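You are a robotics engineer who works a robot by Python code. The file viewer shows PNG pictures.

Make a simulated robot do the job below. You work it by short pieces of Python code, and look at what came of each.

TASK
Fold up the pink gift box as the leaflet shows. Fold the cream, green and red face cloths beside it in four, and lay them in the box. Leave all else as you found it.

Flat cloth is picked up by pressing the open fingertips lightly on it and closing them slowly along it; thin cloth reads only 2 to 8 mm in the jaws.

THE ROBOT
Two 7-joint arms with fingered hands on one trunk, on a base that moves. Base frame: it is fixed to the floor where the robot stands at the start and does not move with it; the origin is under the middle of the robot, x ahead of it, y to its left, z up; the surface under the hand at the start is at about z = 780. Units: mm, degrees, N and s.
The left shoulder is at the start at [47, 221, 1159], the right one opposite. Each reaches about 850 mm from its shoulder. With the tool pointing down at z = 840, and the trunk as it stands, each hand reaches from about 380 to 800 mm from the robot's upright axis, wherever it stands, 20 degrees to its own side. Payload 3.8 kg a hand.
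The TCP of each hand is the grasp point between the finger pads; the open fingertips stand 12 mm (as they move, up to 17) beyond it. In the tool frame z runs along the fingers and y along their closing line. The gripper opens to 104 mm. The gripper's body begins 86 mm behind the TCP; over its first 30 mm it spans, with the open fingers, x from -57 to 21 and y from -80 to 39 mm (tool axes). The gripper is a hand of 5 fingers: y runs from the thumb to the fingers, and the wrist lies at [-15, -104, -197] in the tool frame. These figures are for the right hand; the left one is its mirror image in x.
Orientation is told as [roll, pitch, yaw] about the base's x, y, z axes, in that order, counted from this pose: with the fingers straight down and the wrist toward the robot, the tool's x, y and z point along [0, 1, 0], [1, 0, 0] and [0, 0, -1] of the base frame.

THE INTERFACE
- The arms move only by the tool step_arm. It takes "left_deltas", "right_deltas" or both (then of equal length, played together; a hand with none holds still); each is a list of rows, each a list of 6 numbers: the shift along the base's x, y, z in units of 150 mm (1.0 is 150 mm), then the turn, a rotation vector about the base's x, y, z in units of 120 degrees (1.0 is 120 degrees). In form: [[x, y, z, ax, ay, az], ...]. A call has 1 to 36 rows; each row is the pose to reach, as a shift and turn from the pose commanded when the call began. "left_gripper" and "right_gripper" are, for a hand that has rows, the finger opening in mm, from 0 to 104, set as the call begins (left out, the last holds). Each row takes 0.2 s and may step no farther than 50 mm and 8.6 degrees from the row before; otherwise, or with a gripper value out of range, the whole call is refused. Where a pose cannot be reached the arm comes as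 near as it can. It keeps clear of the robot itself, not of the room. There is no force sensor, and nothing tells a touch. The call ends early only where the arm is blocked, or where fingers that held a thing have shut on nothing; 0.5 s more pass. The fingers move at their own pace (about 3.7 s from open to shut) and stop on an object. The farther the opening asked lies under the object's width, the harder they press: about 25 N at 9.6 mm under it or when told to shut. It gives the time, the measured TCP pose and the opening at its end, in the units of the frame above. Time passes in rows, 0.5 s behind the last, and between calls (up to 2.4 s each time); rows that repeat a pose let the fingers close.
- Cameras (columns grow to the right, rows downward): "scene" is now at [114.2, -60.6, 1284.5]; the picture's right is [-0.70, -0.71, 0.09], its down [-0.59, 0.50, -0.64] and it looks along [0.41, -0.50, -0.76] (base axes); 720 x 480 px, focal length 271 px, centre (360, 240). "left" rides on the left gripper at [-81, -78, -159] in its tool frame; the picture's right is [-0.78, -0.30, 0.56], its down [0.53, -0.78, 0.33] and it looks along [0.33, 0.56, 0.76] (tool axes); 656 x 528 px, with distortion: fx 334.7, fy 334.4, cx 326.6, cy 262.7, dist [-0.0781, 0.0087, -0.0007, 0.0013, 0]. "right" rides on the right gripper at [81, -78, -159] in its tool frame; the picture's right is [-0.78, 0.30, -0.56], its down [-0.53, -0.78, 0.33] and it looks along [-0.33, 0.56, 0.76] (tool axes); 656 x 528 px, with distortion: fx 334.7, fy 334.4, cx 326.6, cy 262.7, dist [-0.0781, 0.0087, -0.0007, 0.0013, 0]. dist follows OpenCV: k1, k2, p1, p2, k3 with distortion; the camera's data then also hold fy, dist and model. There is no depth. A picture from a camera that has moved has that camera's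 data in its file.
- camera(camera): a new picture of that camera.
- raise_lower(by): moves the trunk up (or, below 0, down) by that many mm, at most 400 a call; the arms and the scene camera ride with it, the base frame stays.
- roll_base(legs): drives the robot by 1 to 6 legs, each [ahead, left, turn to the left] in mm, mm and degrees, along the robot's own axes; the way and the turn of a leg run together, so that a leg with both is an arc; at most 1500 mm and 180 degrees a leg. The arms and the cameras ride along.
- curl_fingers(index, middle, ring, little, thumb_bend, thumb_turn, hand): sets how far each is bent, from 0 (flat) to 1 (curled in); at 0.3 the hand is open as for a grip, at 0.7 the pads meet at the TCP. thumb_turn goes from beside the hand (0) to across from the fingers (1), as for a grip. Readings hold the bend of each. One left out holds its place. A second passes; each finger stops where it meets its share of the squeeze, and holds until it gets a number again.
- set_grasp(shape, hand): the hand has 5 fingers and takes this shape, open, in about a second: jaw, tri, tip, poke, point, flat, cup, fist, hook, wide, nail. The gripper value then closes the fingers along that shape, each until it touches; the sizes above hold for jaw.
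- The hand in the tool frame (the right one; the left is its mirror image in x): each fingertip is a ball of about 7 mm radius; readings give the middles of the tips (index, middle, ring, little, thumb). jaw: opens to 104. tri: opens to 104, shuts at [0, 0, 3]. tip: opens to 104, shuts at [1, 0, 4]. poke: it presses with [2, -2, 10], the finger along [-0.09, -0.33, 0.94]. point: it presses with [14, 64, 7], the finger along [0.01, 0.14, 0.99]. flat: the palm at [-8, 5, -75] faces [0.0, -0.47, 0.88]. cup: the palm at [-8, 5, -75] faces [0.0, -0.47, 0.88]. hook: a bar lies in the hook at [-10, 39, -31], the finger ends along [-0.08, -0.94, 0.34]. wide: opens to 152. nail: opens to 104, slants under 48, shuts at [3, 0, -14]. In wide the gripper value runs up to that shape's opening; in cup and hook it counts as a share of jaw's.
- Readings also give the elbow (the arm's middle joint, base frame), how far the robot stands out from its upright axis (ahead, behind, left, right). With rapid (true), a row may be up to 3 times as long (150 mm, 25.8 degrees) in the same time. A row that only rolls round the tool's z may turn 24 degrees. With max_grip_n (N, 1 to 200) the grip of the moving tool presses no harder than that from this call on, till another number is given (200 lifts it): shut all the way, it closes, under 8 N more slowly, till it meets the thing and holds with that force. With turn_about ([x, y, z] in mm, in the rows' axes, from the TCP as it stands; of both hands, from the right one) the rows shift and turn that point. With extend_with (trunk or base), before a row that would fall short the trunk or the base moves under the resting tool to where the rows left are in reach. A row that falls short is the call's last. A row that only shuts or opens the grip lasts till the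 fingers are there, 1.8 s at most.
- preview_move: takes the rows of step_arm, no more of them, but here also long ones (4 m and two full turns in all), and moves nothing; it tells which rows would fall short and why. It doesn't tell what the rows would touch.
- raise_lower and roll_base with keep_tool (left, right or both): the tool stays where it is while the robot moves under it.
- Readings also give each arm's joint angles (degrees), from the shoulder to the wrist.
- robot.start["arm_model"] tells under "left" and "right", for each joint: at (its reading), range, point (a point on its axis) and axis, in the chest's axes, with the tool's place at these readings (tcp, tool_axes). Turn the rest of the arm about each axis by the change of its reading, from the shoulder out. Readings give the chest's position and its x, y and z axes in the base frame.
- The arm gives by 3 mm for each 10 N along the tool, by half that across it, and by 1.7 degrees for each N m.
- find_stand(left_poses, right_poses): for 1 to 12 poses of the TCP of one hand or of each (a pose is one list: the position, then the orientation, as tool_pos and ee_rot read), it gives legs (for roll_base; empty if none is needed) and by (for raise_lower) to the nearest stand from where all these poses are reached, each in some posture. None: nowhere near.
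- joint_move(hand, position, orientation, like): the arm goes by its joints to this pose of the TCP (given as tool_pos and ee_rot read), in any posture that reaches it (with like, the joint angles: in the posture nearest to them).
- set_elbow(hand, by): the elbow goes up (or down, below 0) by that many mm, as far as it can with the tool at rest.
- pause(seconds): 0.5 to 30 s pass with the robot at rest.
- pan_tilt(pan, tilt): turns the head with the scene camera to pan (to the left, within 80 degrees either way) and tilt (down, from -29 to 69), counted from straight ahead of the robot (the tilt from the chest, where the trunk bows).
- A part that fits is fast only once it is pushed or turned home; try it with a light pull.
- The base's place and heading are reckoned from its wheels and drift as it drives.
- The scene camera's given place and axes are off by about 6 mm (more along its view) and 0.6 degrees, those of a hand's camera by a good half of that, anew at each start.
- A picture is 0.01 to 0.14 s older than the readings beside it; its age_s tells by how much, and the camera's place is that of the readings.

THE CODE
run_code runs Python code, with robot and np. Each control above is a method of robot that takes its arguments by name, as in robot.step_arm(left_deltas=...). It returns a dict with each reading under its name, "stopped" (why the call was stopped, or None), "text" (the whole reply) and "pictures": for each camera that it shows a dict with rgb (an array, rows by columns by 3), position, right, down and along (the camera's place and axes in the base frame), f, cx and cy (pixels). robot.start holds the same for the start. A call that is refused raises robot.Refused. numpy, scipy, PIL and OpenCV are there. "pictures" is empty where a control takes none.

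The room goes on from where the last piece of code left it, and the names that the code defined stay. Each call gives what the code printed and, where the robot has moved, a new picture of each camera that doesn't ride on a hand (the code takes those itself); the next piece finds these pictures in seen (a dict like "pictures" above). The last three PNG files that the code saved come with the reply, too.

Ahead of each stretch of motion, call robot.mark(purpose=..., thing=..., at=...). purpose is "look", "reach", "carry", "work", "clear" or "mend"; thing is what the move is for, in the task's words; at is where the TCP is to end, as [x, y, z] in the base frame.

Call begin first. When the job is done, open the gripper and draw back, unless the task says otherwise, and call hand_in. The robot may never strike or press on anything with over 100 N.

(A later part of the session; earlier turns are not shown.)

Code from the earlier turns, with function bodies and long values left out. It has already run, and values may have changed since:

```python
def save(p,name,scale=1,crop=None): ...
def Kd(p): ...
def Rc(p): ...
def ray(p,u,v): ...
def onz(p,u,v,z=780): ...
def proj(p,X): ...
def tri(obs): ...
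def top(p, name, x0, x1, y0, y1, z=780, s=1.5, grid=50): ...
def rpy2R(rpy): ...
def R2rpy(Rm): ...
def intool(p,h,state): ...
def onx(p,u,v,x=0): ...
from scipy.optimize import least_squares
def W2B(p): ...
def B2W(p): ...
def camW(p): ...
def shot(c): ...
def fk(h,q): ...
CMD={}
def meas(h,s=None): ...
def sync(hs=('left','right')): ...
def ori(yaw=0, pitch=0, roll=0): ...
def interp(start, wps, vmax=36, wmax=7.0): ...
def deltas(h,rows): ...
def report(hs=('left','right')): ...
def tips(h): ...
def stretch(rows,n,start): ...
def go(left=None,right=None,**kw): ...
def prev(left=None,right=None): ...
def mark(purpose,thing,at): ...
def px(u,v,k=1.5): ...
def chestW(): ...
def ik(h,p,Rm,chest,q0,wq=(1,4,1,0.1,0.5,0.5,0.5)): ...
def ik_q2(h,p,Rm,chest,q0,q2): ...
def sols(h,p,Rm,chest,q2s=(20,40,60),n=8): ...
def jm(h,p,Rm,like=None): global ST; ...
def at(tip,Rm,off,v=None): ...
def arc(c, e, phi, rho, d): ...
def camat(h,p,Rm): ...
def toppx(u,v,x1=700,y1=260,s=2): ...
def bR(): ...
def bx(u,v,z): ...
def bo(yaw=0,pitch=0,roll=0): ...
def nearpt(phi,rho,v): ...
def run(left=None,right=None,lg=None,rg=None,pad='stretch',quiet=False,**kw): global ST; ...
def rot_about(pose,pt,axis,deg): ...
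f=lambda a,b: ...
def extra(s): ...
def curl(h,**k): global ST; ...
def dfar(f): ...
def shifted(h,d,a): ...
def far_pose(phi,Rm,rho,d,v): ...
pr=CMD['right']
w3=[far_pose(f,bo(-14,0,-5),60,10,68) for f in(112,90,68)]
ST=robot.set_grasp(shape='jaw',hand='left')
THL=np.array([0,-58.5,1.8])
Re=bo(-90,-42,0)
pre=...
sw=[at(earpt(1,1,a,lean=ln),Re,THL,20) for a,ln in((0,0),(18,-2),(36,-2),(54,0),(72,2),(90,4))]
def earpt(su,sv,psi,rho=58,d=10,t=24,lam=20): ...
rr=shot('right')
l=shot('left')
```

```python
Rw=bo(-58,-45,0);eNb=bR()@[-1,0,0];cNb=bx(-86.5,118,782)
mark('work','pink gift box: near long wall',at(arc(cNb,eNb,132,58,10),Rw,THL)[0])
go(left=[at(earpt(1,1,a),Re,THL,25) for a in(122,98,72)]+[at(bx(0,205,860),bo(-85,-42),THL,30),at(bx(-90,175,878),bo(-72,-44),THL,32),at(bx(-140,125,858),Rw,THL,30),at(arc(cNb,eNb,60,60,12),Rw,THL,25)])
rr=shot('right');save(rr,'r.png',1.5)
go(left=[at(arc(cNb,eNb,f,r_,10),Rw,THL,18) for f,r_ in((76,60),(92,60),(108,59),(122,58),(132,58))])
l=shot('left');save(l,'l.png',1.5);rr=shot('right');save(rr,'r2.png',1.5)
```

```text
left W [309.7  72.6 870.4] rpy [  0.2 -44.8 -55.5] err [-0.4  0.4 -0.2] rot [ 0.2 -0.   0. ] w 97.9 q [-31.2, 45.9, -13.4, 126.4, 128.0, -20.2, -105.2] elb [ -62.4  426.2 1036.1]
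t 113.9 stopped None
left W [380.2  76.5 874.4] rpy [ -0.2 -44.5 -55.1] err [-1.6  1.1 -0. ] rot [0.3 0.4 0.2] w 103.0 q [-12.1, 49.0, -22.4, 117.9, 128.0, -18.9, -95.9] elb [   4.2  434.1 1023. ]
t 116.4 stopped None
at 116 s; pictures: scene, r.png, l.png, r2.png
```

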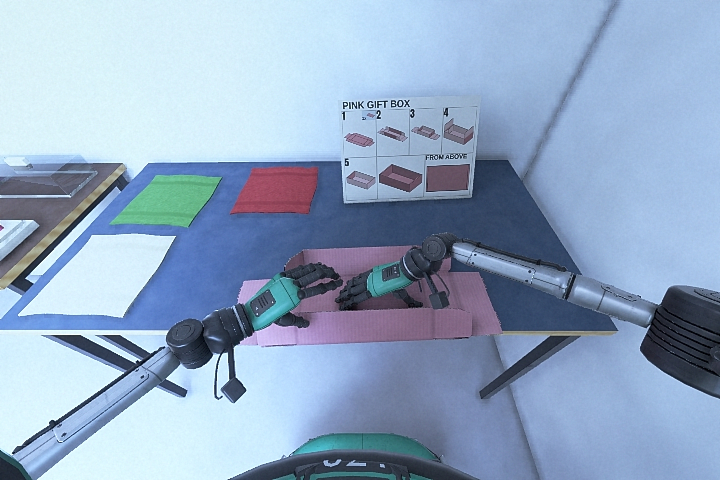

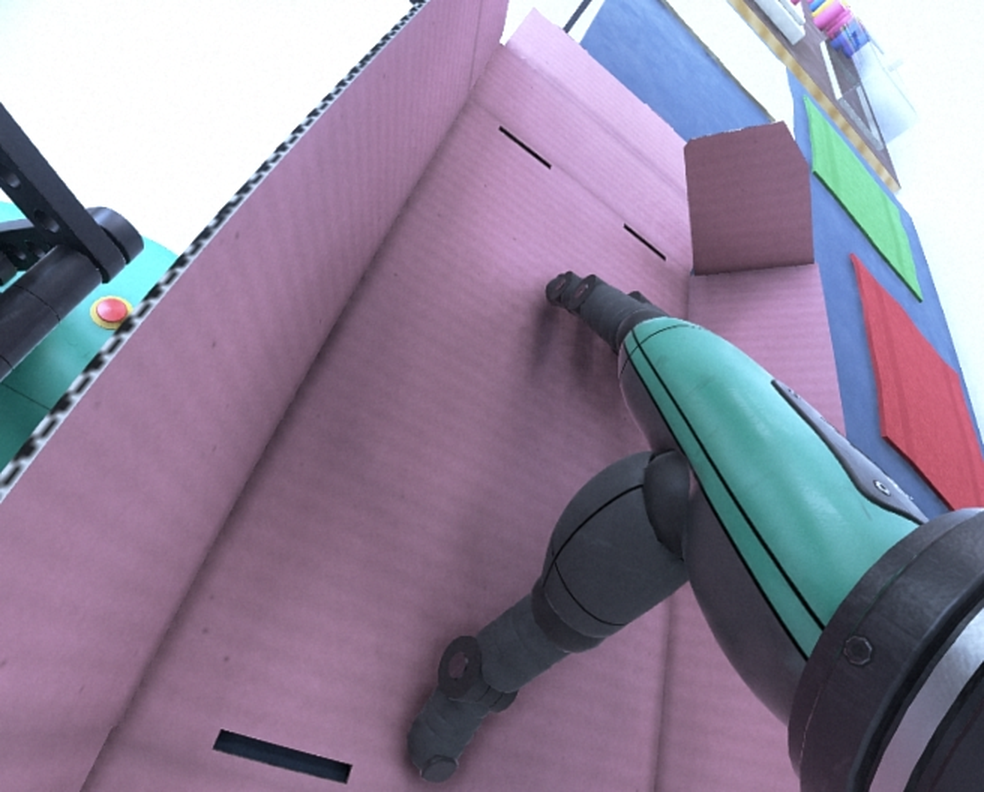

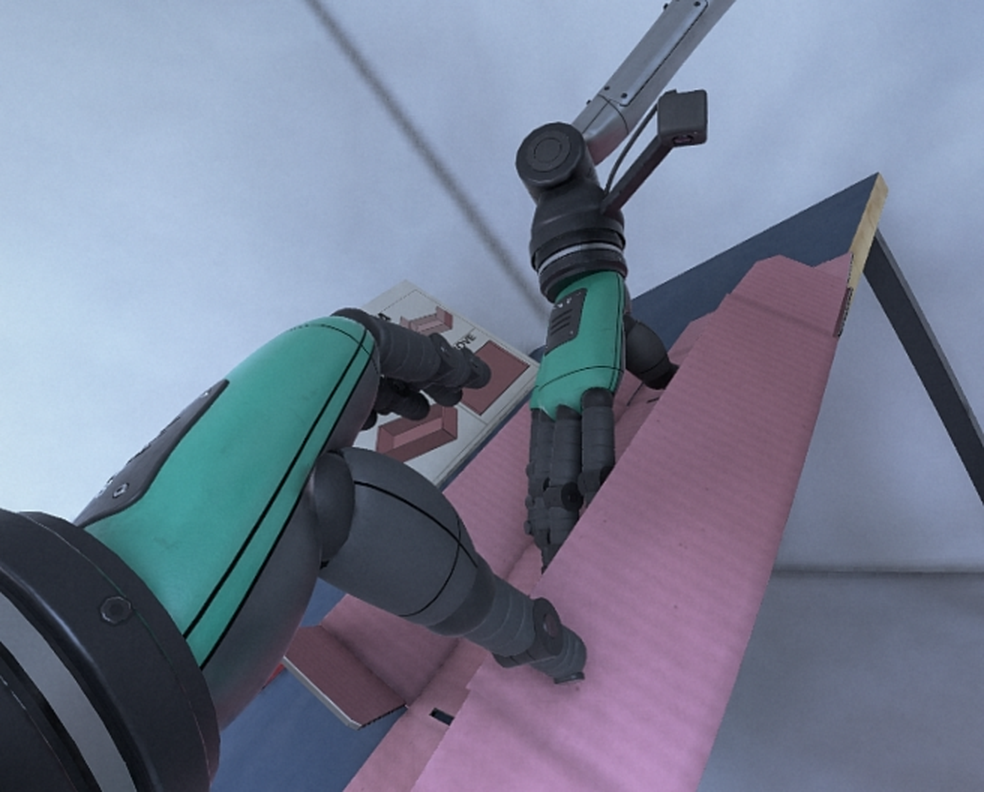

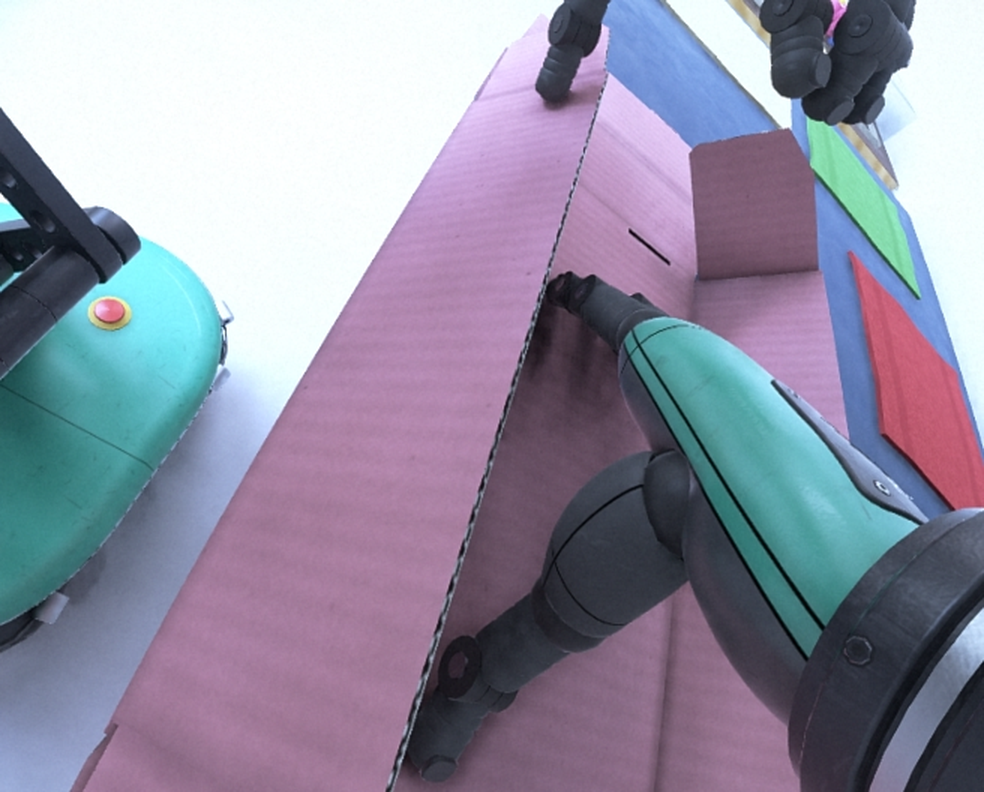

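```python
def wallpt(su,phi,rho,v): 
    f=np.radians(phi);return bx(su*(86.5+rho*np.cos(f)),v,782.5+rho*np.sin(f))
def earq(su,sv,phi,psi,t,rho):
    f=np.radians(psi);L_=np.radians(90-phi)
    k=np.array([su*np.sin(L_),0,np.cos(L_)]);m=np.array([-su*np.cos(L_),0,np.sin(L_)]);y=np.array([0,sv,0.])
    return bx(*(np.array([su*86,sv*145.5,782.5])+t*k+rho*(np.sin(f)*m+np.cos(f)*y)))
EARPTS={'h0':(3,0),'h1':(72,0),'b':(3,78),'tb':(8,82),'tt':(57,82),'ch':(68,59)}
def fit_ear(p,su,sv,obs,x0=(70,70)):
    def res(x): return np.concatenate([proj(p,earq(su,sv,x[0],x[1],*EARPTS[k]))[0]-np.array(px(*uv)) for k,uv in obs.items()])
    s_=least_squares(res,x0);return s_.x,s_.fun
print(fit_ear(rr,1,1,{'h0':(697,278),'h1':(819,270),'tb':(691,148),'tt':(760,132),'ch':(791,130)}))
print(fit_ear(rr,1,1,{'h0':(697,278),'h1':(819,270),'tb':(691,148),'ch':(791,130)}))
print(fit_ear(rr,1,1,{'h0':(697,278),'h1':(819,270),'tb':(691,148),'tt':(791,130)}))
save(rr,'r.png',6,(420,60,600,220))
top(rr,'a.png',260,600,-220,320,z=783,s=2);print(rr['position'])
```

```text
(array([62.7, 39. ]), array([ -1. ,  -2.9,  -0.1, -14.5,  -3.1,  -0.9,   6.4,  -8. ,   3.4,  14. ]))
(array([61. , 48.6]), array([ -1. ,  -2.9,  -0. , -12.6,  -4. ,  -5.5,   5.2,  12.4]))
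(array([54.9, 86.2]), array([-0.9, -2.6, -0.2, -5.8,  0.5,  0.2,  3.1, -1. ]))
[ 340.1 -128.9  934.3]
at 116 s; pictures: r.png, a.png
```

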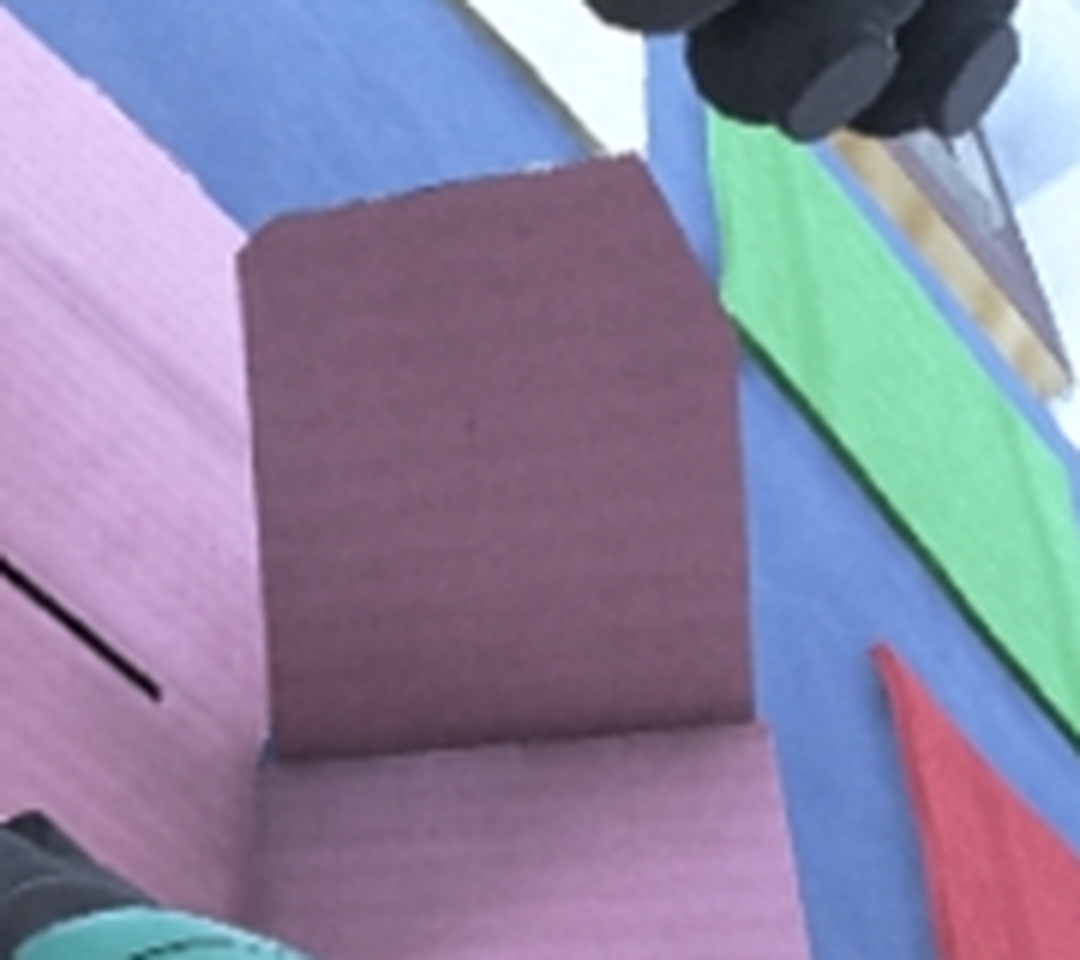

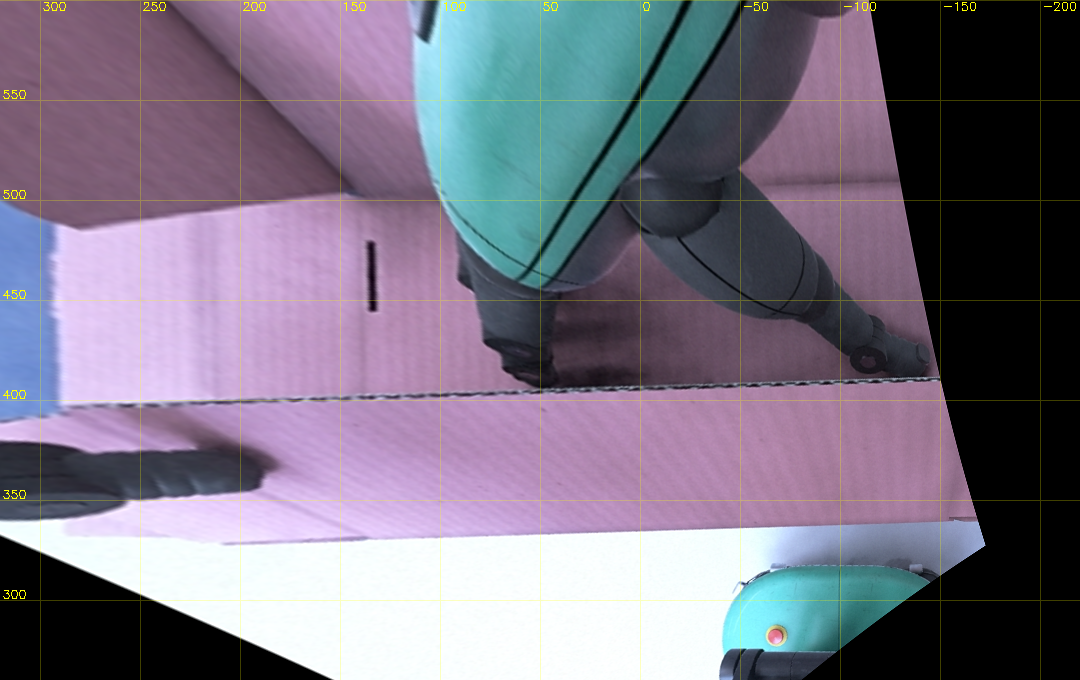

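```python
BOX=dict(c=np.array([421.5,-7.]),yaw=1.8)
z6=lambda a,b:((420+a/6)*1.5,(60+b/6)*1.5)
obsR={'h0':z6(270,760),'h1':z6(755,720),'tb':z6(268,217),'b':z6(238,255),'tt':z6(638,153),'ch':z6(735,325)}
print(fit_ear(rr,1,1,obsR))
for k in EARPTS: print(k,proj(l,earq(1,1,65,75,*EARPTS[k]))*1.5)
cNb=bx(-86.5,118,782);eNb=bR()@[-1,0,0]
go(left=[at(arc(cNb,eNb,f,58,9),Rw,THL,8) for f in(139,)])
rr2=shot('right');top(rr2,'a.png',260,600,-220,320,z=783,s=2)
```

```text
(array([55.7, 77.5]), array([ 1.6, -0.7,  2.9, -2.6, -0.8,  0.8, -1.6,  0.6,  4.2, -1.9,  3.5, -3.4]))
h0 [[401.2 707.7]]
h1 [[311.2 623.8]]
b [[387.4 738.2]]
tb [[377.2 731.8]]
tt [[290.6 649.2]]
ch [[287.4 630.4]]
left W [389.8  77.3 870.8] rpy [ -0.5 -44.4 -54.7] err [-2.1  0.9  1.3] rot [0.3 0.6 0.3] w 101.7 q [-9.8, 48.2, -23.4, 115.8, 127.5, -19.6, -94.9] elb [  11.7  431.2 1019. ]
t 117.2 stopped None
at 117 s; pictures: scene, a.png
```

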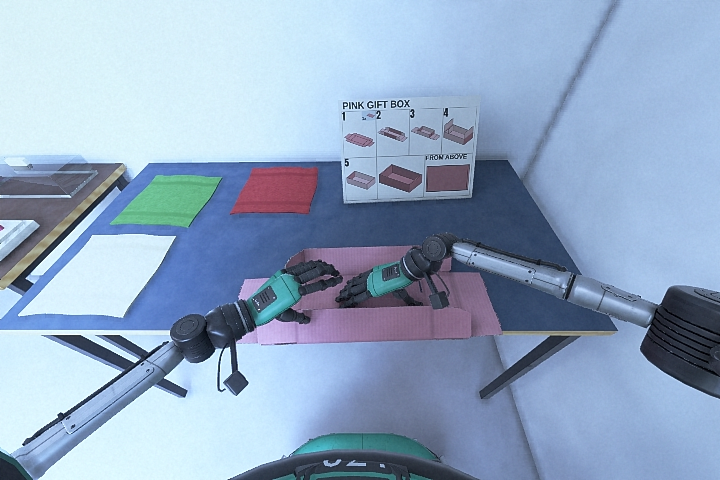

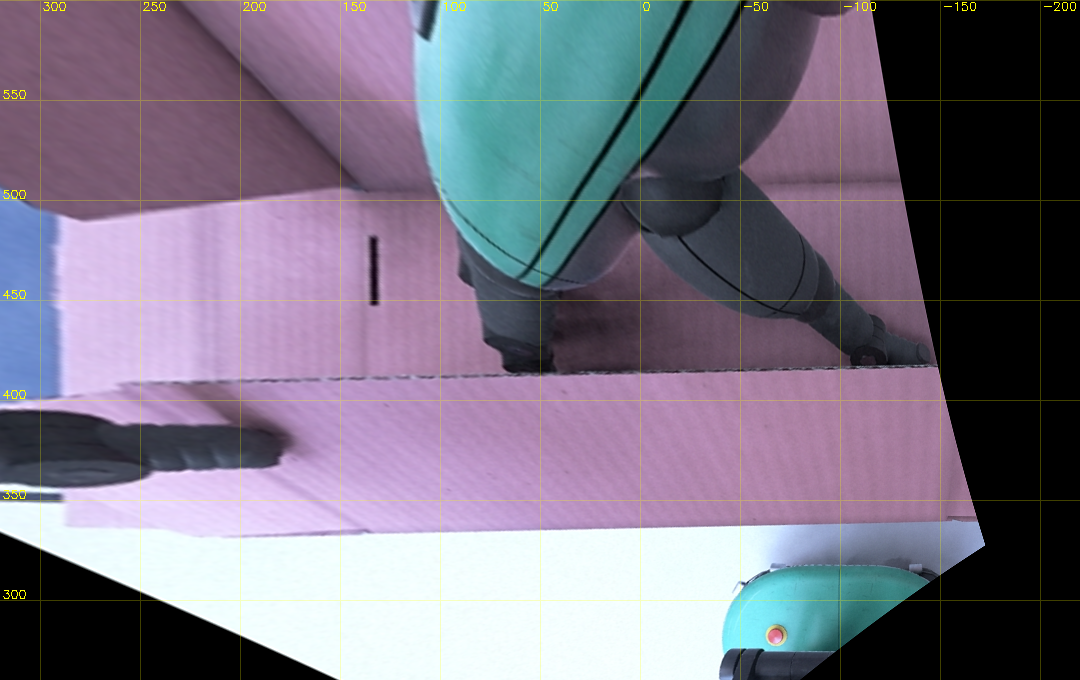

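```python
BOX=dict(c=np.array([422.5,-7.]),yaw=1.2)
Re=bo(-82,-42,0)
mark('work','pink gift box: near left ear',at(earpt(-1,1,146,t=19),Re,THL)[0])
back=[at(arc(cNb,eNb,f,58,10),Rw,THL,25) for f in(112,88,66)]
pre=[at(earpt(-1,1,0,rho=25,d=28,t=40,lam=14),bo(-68,-44),THL,30),at(earpt(-1,1,0,d=20,t=21,lam=14),bo(-78,-42),THL,22)]
sw=[at(earpt(-1,1,a,lam=lm,t=19),Re,THL,20) for a,lm in((4,10),(22,8),(40,8),(58,10),(76,12),(94,15),(112,17),(130,19),(147,20))]
go(left=back+pre+sw)
rr=shot('right');save(rr,'r.png',1.5);l=shot('left');save(l,'l.png',1.5)
```

```text
left W [371.1  54.  855.3] rpy [  0.3 -42.1 -80.9] err [-0.6  0.6  0.3] rot [-0.1 -0.2  0.1] w 101.1 q [6.2, 44.1, -30.1, 102.5, 122.0, -48.9, -92.3] elb [  68.1  412.4 1004.1]
t 121.1 stopped None
at 121 s; pictures: scene, r.png, l.png
```

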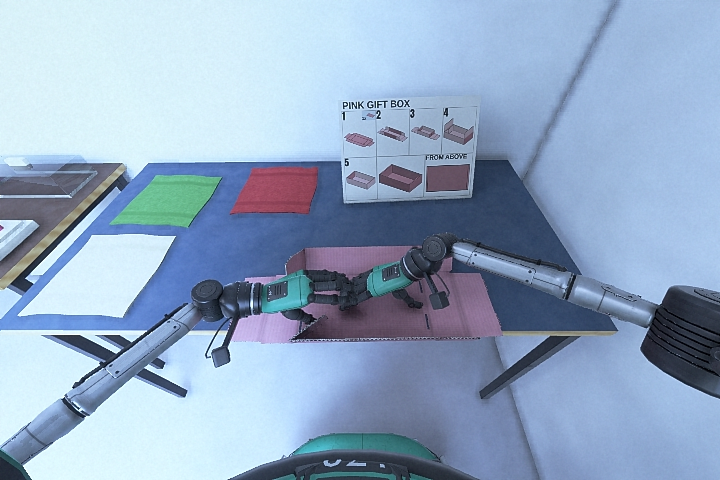

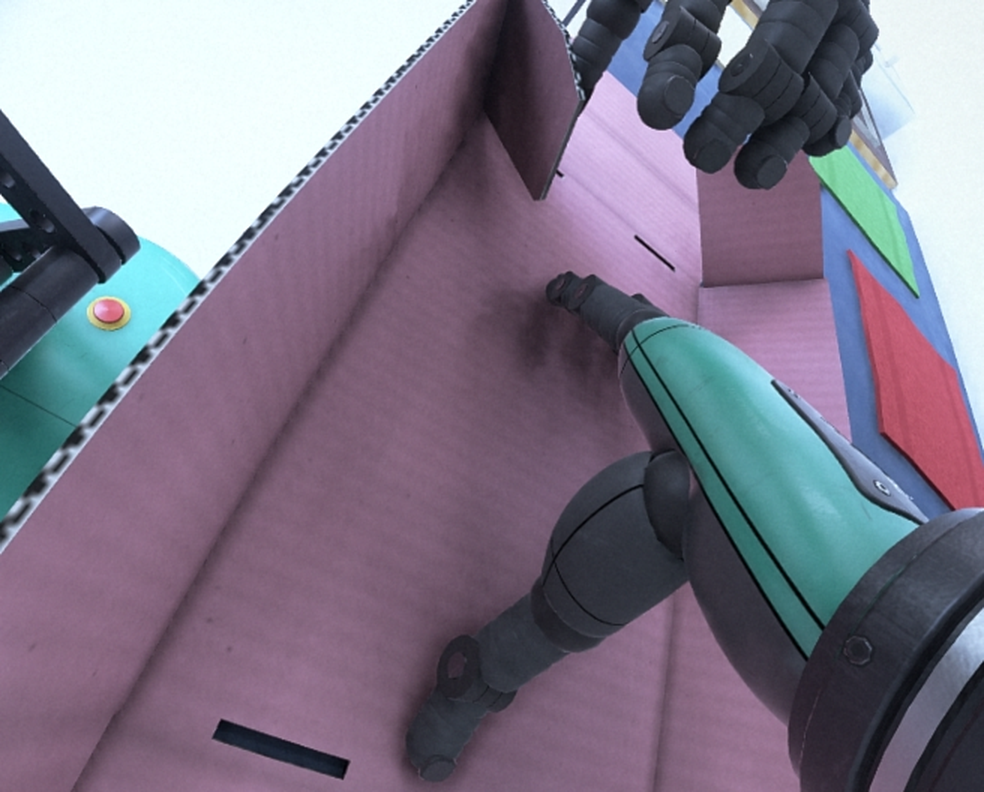

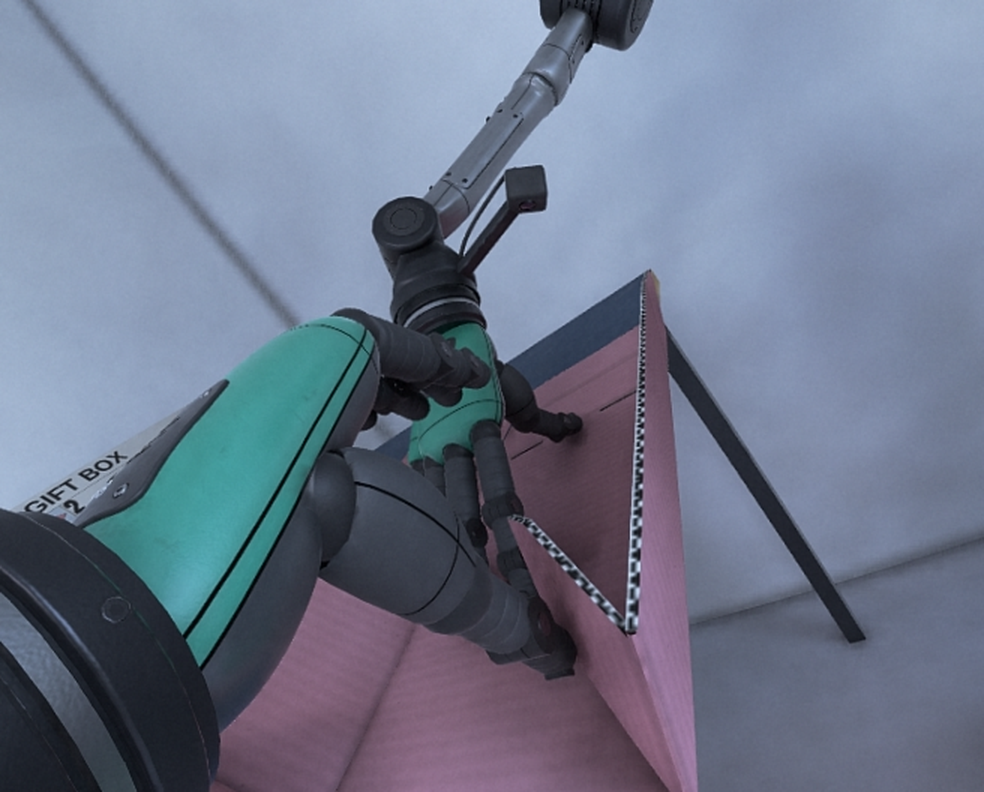

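```python
mark('clear','pink gift box: near left ear',bx(-25,140,915))
go(left=[at(earpt(-1,1,a,t=19,lam=18),Re,THL,25) for a in(122,96,70)]+[at(bx(-35,200,860),bo(-85,-36),THL,28),(bx(-25,150,915),bo(-88,-18),28)])
rr=shot('right');save(rr,'r.png',1.5);l=shot('left');save(l,'l.png',1.5);top(rr,'a.png',260,600,-220,320,z=783,s=2);print(rr['position'])
```

```text
left W [393.9 142.7 914.2] rpy [ -0.  -17.7 -86.7] err [-0.4  0.2 -0.8] rot [0.3 0.  0.1] w 102.4 q [24.2, 59.7, -33.1, 109.7, 108.2, -61.0, -65.6] elb [ 112.2  464.7 1079.9]
t 123.8 stopped None
[ 340.7 -128.8  934.1]
at 124 s; pictures: scene, r.png, l.png, a.png
```

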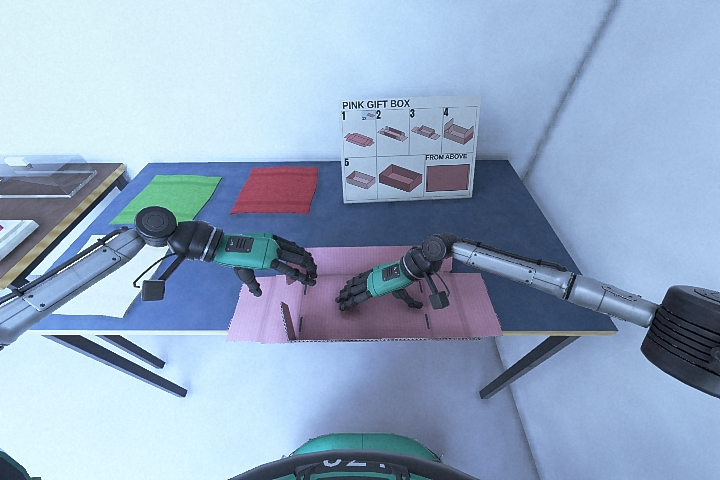

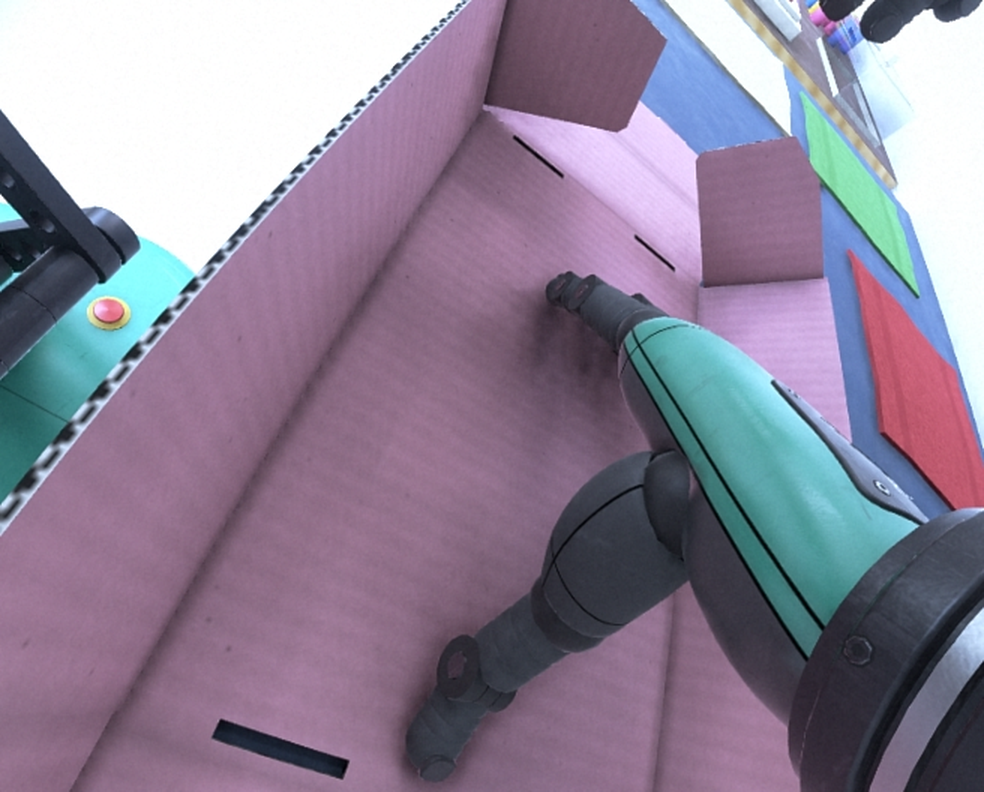

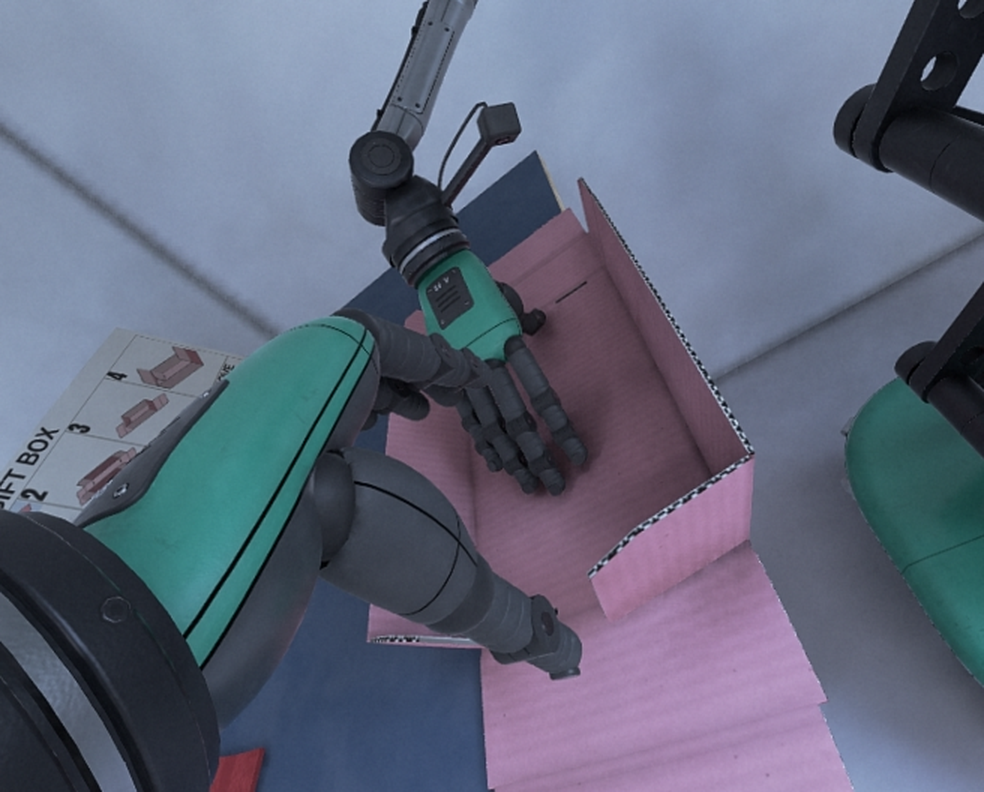

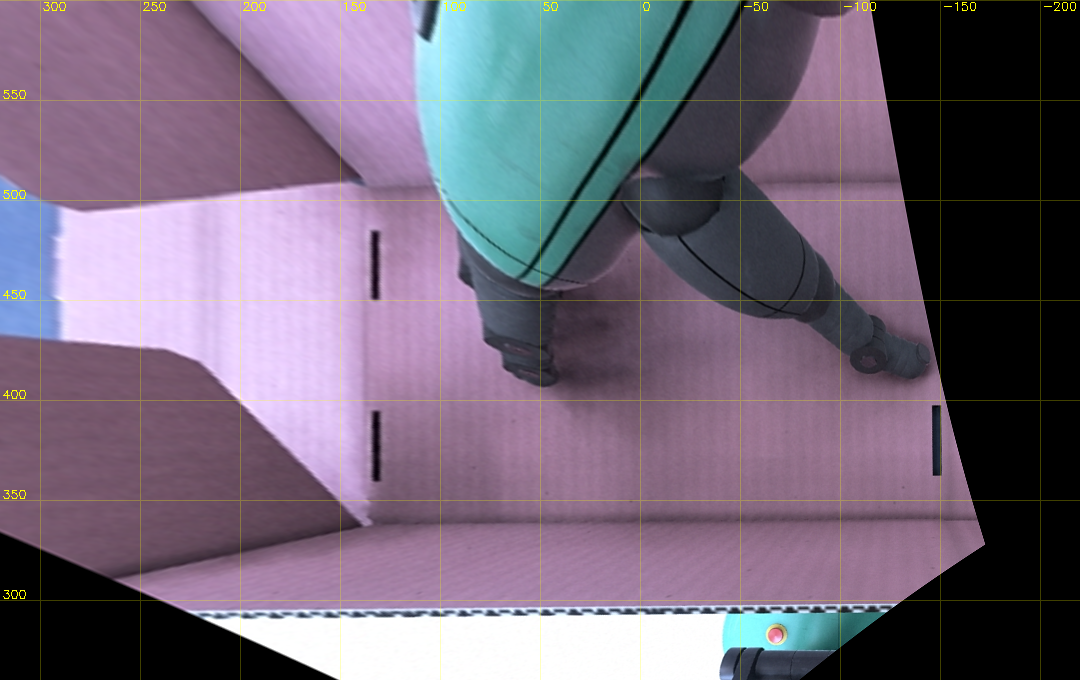

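```python
BOX=dict(c=np.array([424.,-8.]),yaw=0.5)
def ub(P_): return bR().T@(np.array(P_)-np.r_[BOX['c'],783])
for nm,a,b in [('far top corner',(828,280),(368,638)),('near ear tt',(667,40),(590,575)),('near ear tb',(625,128),(606,617)),('near hinge0',(484,104),(750,540))]:
    X,e=tri([(rr,*px(*a)),(l,*px(*b))]);print(nm,ub(X),np.array(e))
```

```text
far top corner [126.6 141.7  57.7] [0.3 0.3]
near ear tt [-31.8 168.6  75.3] [1.6 1.6]
near ear tb [-15.7 168.   30.7] [0.8 0.8]
near hinge0 [-87.4 145.9   0.7] [2.2 2.2]
at 124 s; pictures: none, as the robot has not moved
```

```python
BOX=dict(c=np.array([412.5,-8.]),yaw=0.3)
Rg=bo(0,-19,0)
mark('reach','pink gift box: base and far wall',at(bx(-3,82,786),Rg,THL)[0])
go(left=[(bx(25,120,925),bo(-50,-12),30),(bx(85,88,895),bo(-10,-15),30),at(bx(38,84,825),Rg,THL,25),at(bx(38,83,800),Rg,THL,13)],
   right=[(CMD['right'][0]+[-14,0,0],None,3)],lg=104)
print([ub(t) for t in tips('left')])
rr=shot('right');save(rr,'r.png',1.5);l=shot('left');save(l,'l.png',1.5);top(rr,'a.png',260,600,-220,320,z=783,s=2)
```

```text
left W [504.4  76.3 820.3] rpy [  0.2 -19.   -0. ] err [-0.4  0.9 -0.4] rot [ 0.2  0.  -0.2] w 102.4 q [15.8, 24.9, -44.1, 106.6, -18.3, -60.9, 56.9] elb [109.3 323.8 958.9]
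right W [400.4 -51.8 772.4] rpy [ 2.9  0.1 89.7] err [3.4 1.1 4.9] rot [ 0.4 -0.1 -0.1] w 162.2 q [53.3, 40.0, -79.6, 91.6, 89.6, -49.7, -51.4] elb [ 214.  -388.2 1069. ]
t 127.6 stopped None
[array([147. ,  77.7,  53.3]), array([149.8,  94.8,  52.7]), array([148.7, 111.3,  57.2]), array([139.8, 127.3,  74.3]), array([37.2, 84.7, 16.4])]
at 128 s; pictures: scene, r.png, l.png, a.png
```

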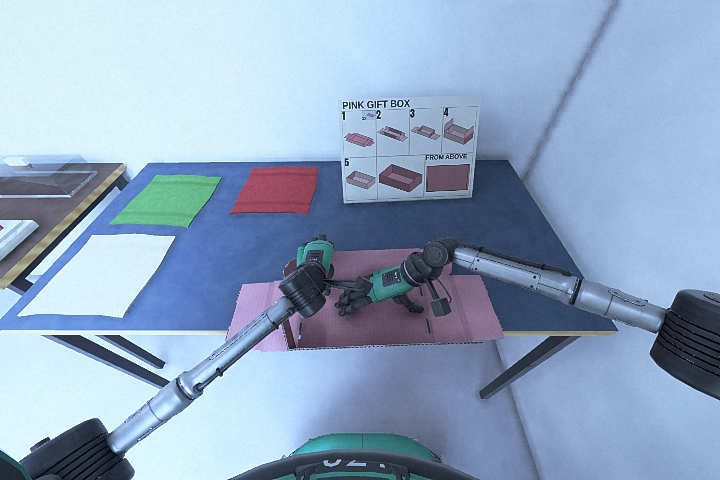

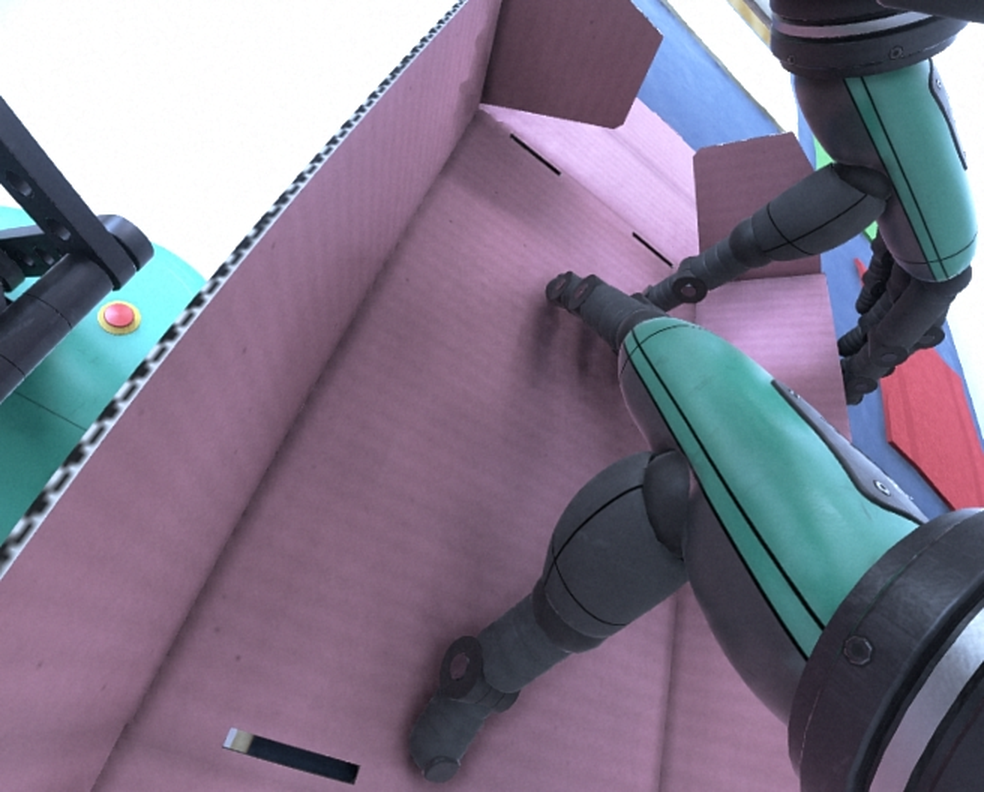

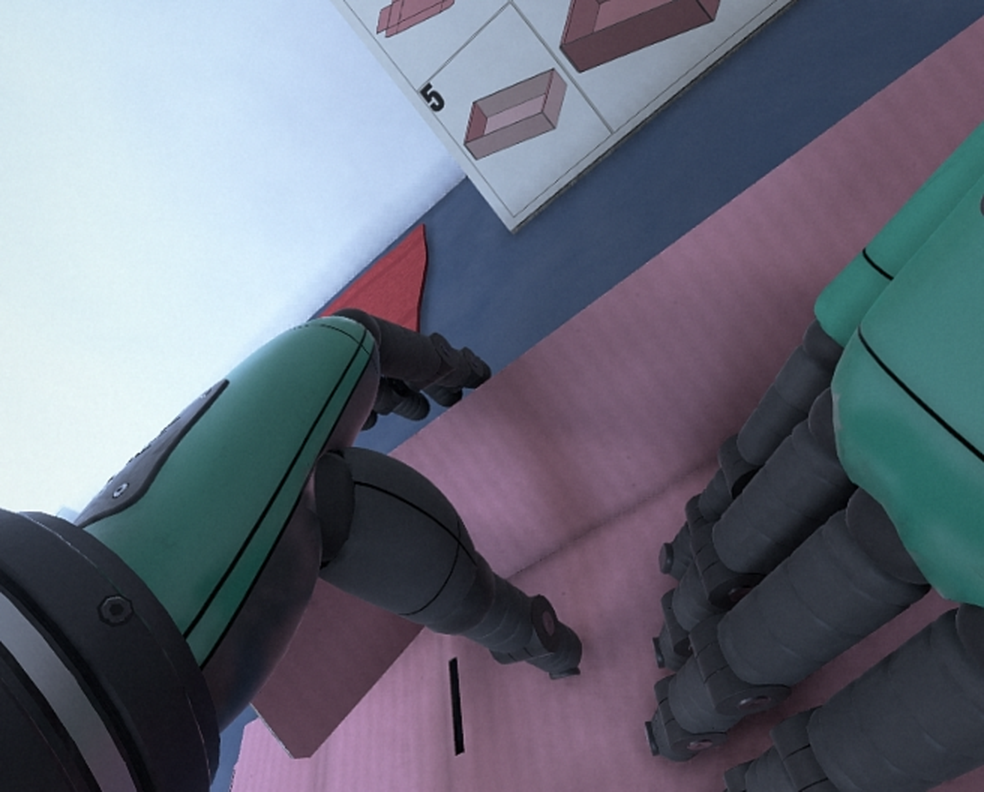

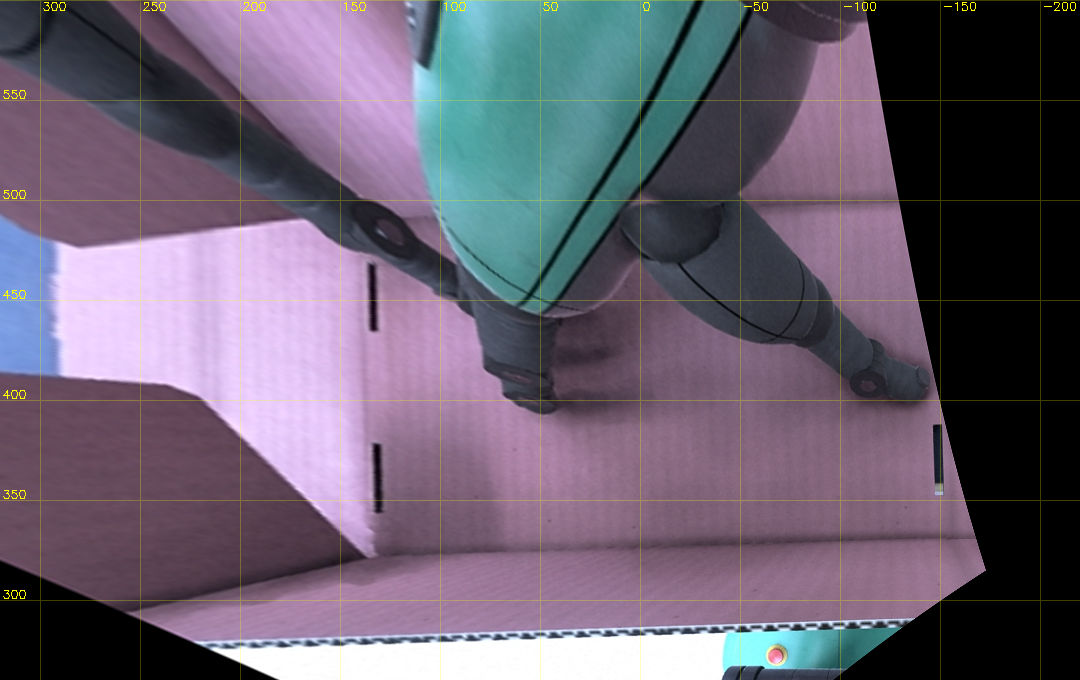

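```python
BOX=dict(c=np.array([411.,-7.5]),yaw=1.7)
Rg=bo(0,-17,0)
mark('work','pink gift box: hold the far wall upright',at(bx(-4,82,787),Rg,THL)[0])
go(left=[at(bx(30,83,797),Rg,THL,10),at(bx(-4,82,797),Rg,THL,12),at(bx(-4,82,786.5),Rg,THL,5)])
print([ub(t) for t in tips('left')],ST['left_bend'])
rr=shot('right');save(rr,'r.png',1.5);l=shot('left');save(l,'l.png',1.5)
```

```text
left W [461.   76.6 812. ] rpy [ -0.2 -17.4   2. ] err [1.  0.6 6.7] rot [-0.2 -0.4  0.2] w 102.0 q [10.4, 26.6, -45.3, 112.4, -21.9, -64.8, 60.3] elb [ 83.4 332.4 956.9]
t 129.7 stopped None
[array([107.6,  76.9,  43.5]), array([110.2,  94. ,  42.7]), array([109.1, 110.6,  47.1]), array([100.5, 126.6,  64.4]), array([-3.3, 82.8,  9.6])] [0.32, 0.3, 0.3, 0.32, 0.3, 0.97]
at 130 s; pictures: scene, r.png, l.png
```

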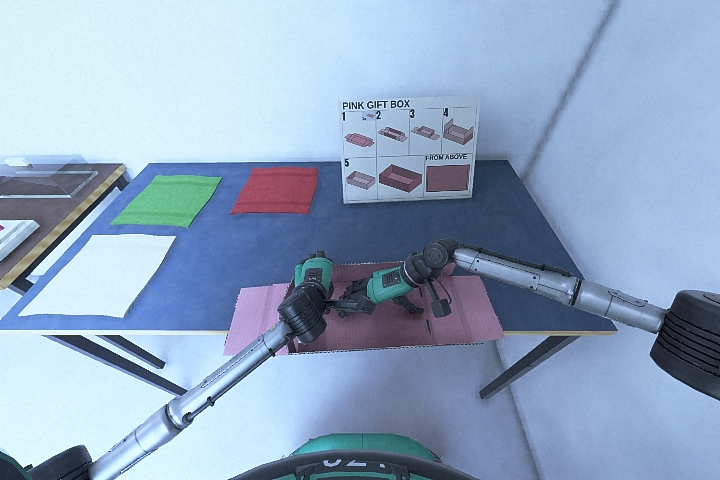

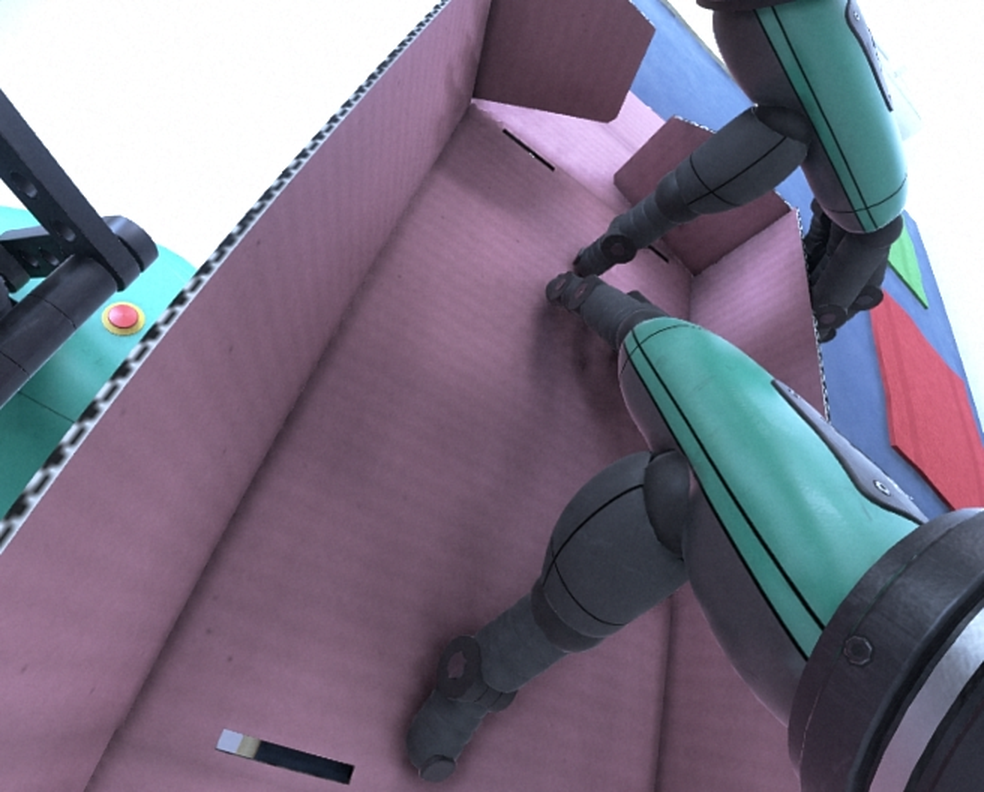

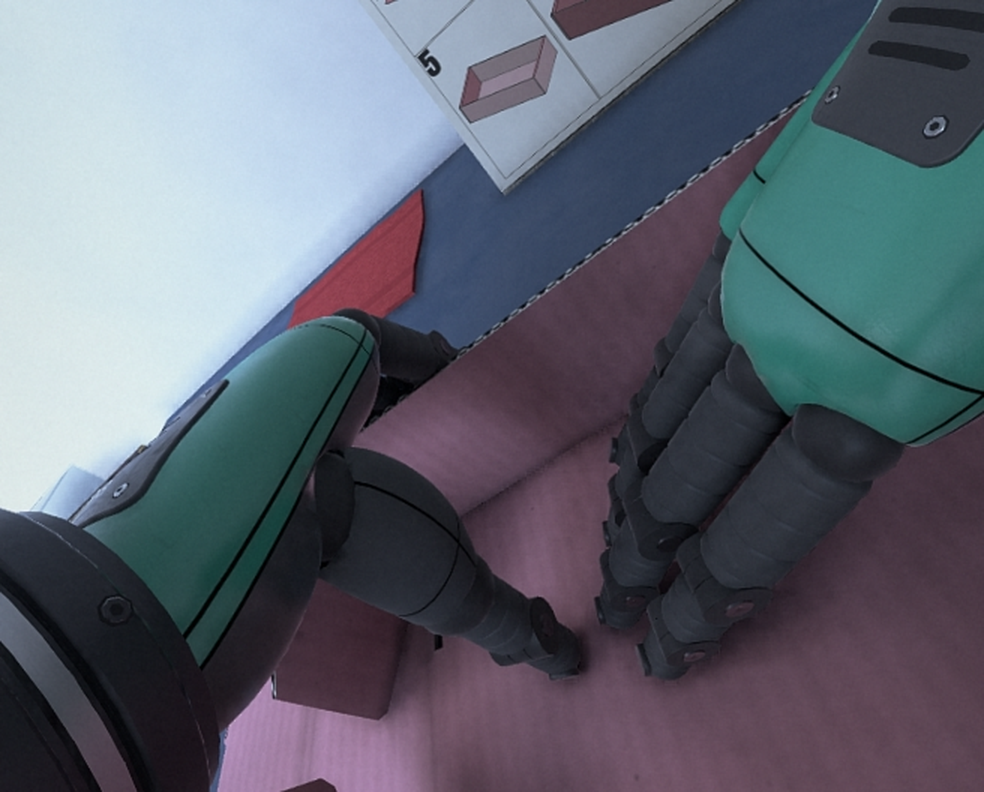

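```python
mark('reach','pink gift box: far right ear',bx(60,-160,905))
p0=CMD['right']
go(right=[(p0[0]+[0,-6,25],p0[1],14),(p0[0]+[10,-60,85],bo(90,-10),32),(bx(60,-150,915),bo(90,-28),32)])
ST=robot.set_grasp(shape='jaw',hand='right');print(ST['right_fingertips'],ST['right_gripper_width'])
rr=shot('right');save(rr,'r.png',1.5);l=shot('left');top(rr,'a.png',260,600,-340,200,z=783,s=2);report(['left'])
```

```text
right W [ 475.6 -155.2  915.8] rpy [  0.2 -28.1  91.9] err [0.2 0.4 0.8] rot [0.1 0.2 0.3] w 161.5 q [52.3, 51.3, -59.2, 78.9, 132.8, -68.7, -89.1] elb [ 187.7 -434.4 1099.1]
t 132.0 stopped None
[[6.3, 58.5, 1.7], [-11.3, 60.1, 3.7], [-28.4, 61.4, -0.6], [-43.5, 60.0, -21.0], [2.1, -60.4, 0.9]] 101.7
left W [460.5  76.6 811.4] rpy [ -0.1 -16.6   1.8] err [0.6 0.7 6.1] rot [-0.1  0.4  0.1] w 93.6 q [10.7, 26.6, -45.2, 112.7, -20.7, -65.4, 59.4] elb [ 84.3 332.8 956. ]
t 133.0 stopped None
at 134 s; pictures: scene, r.png, a.png
```

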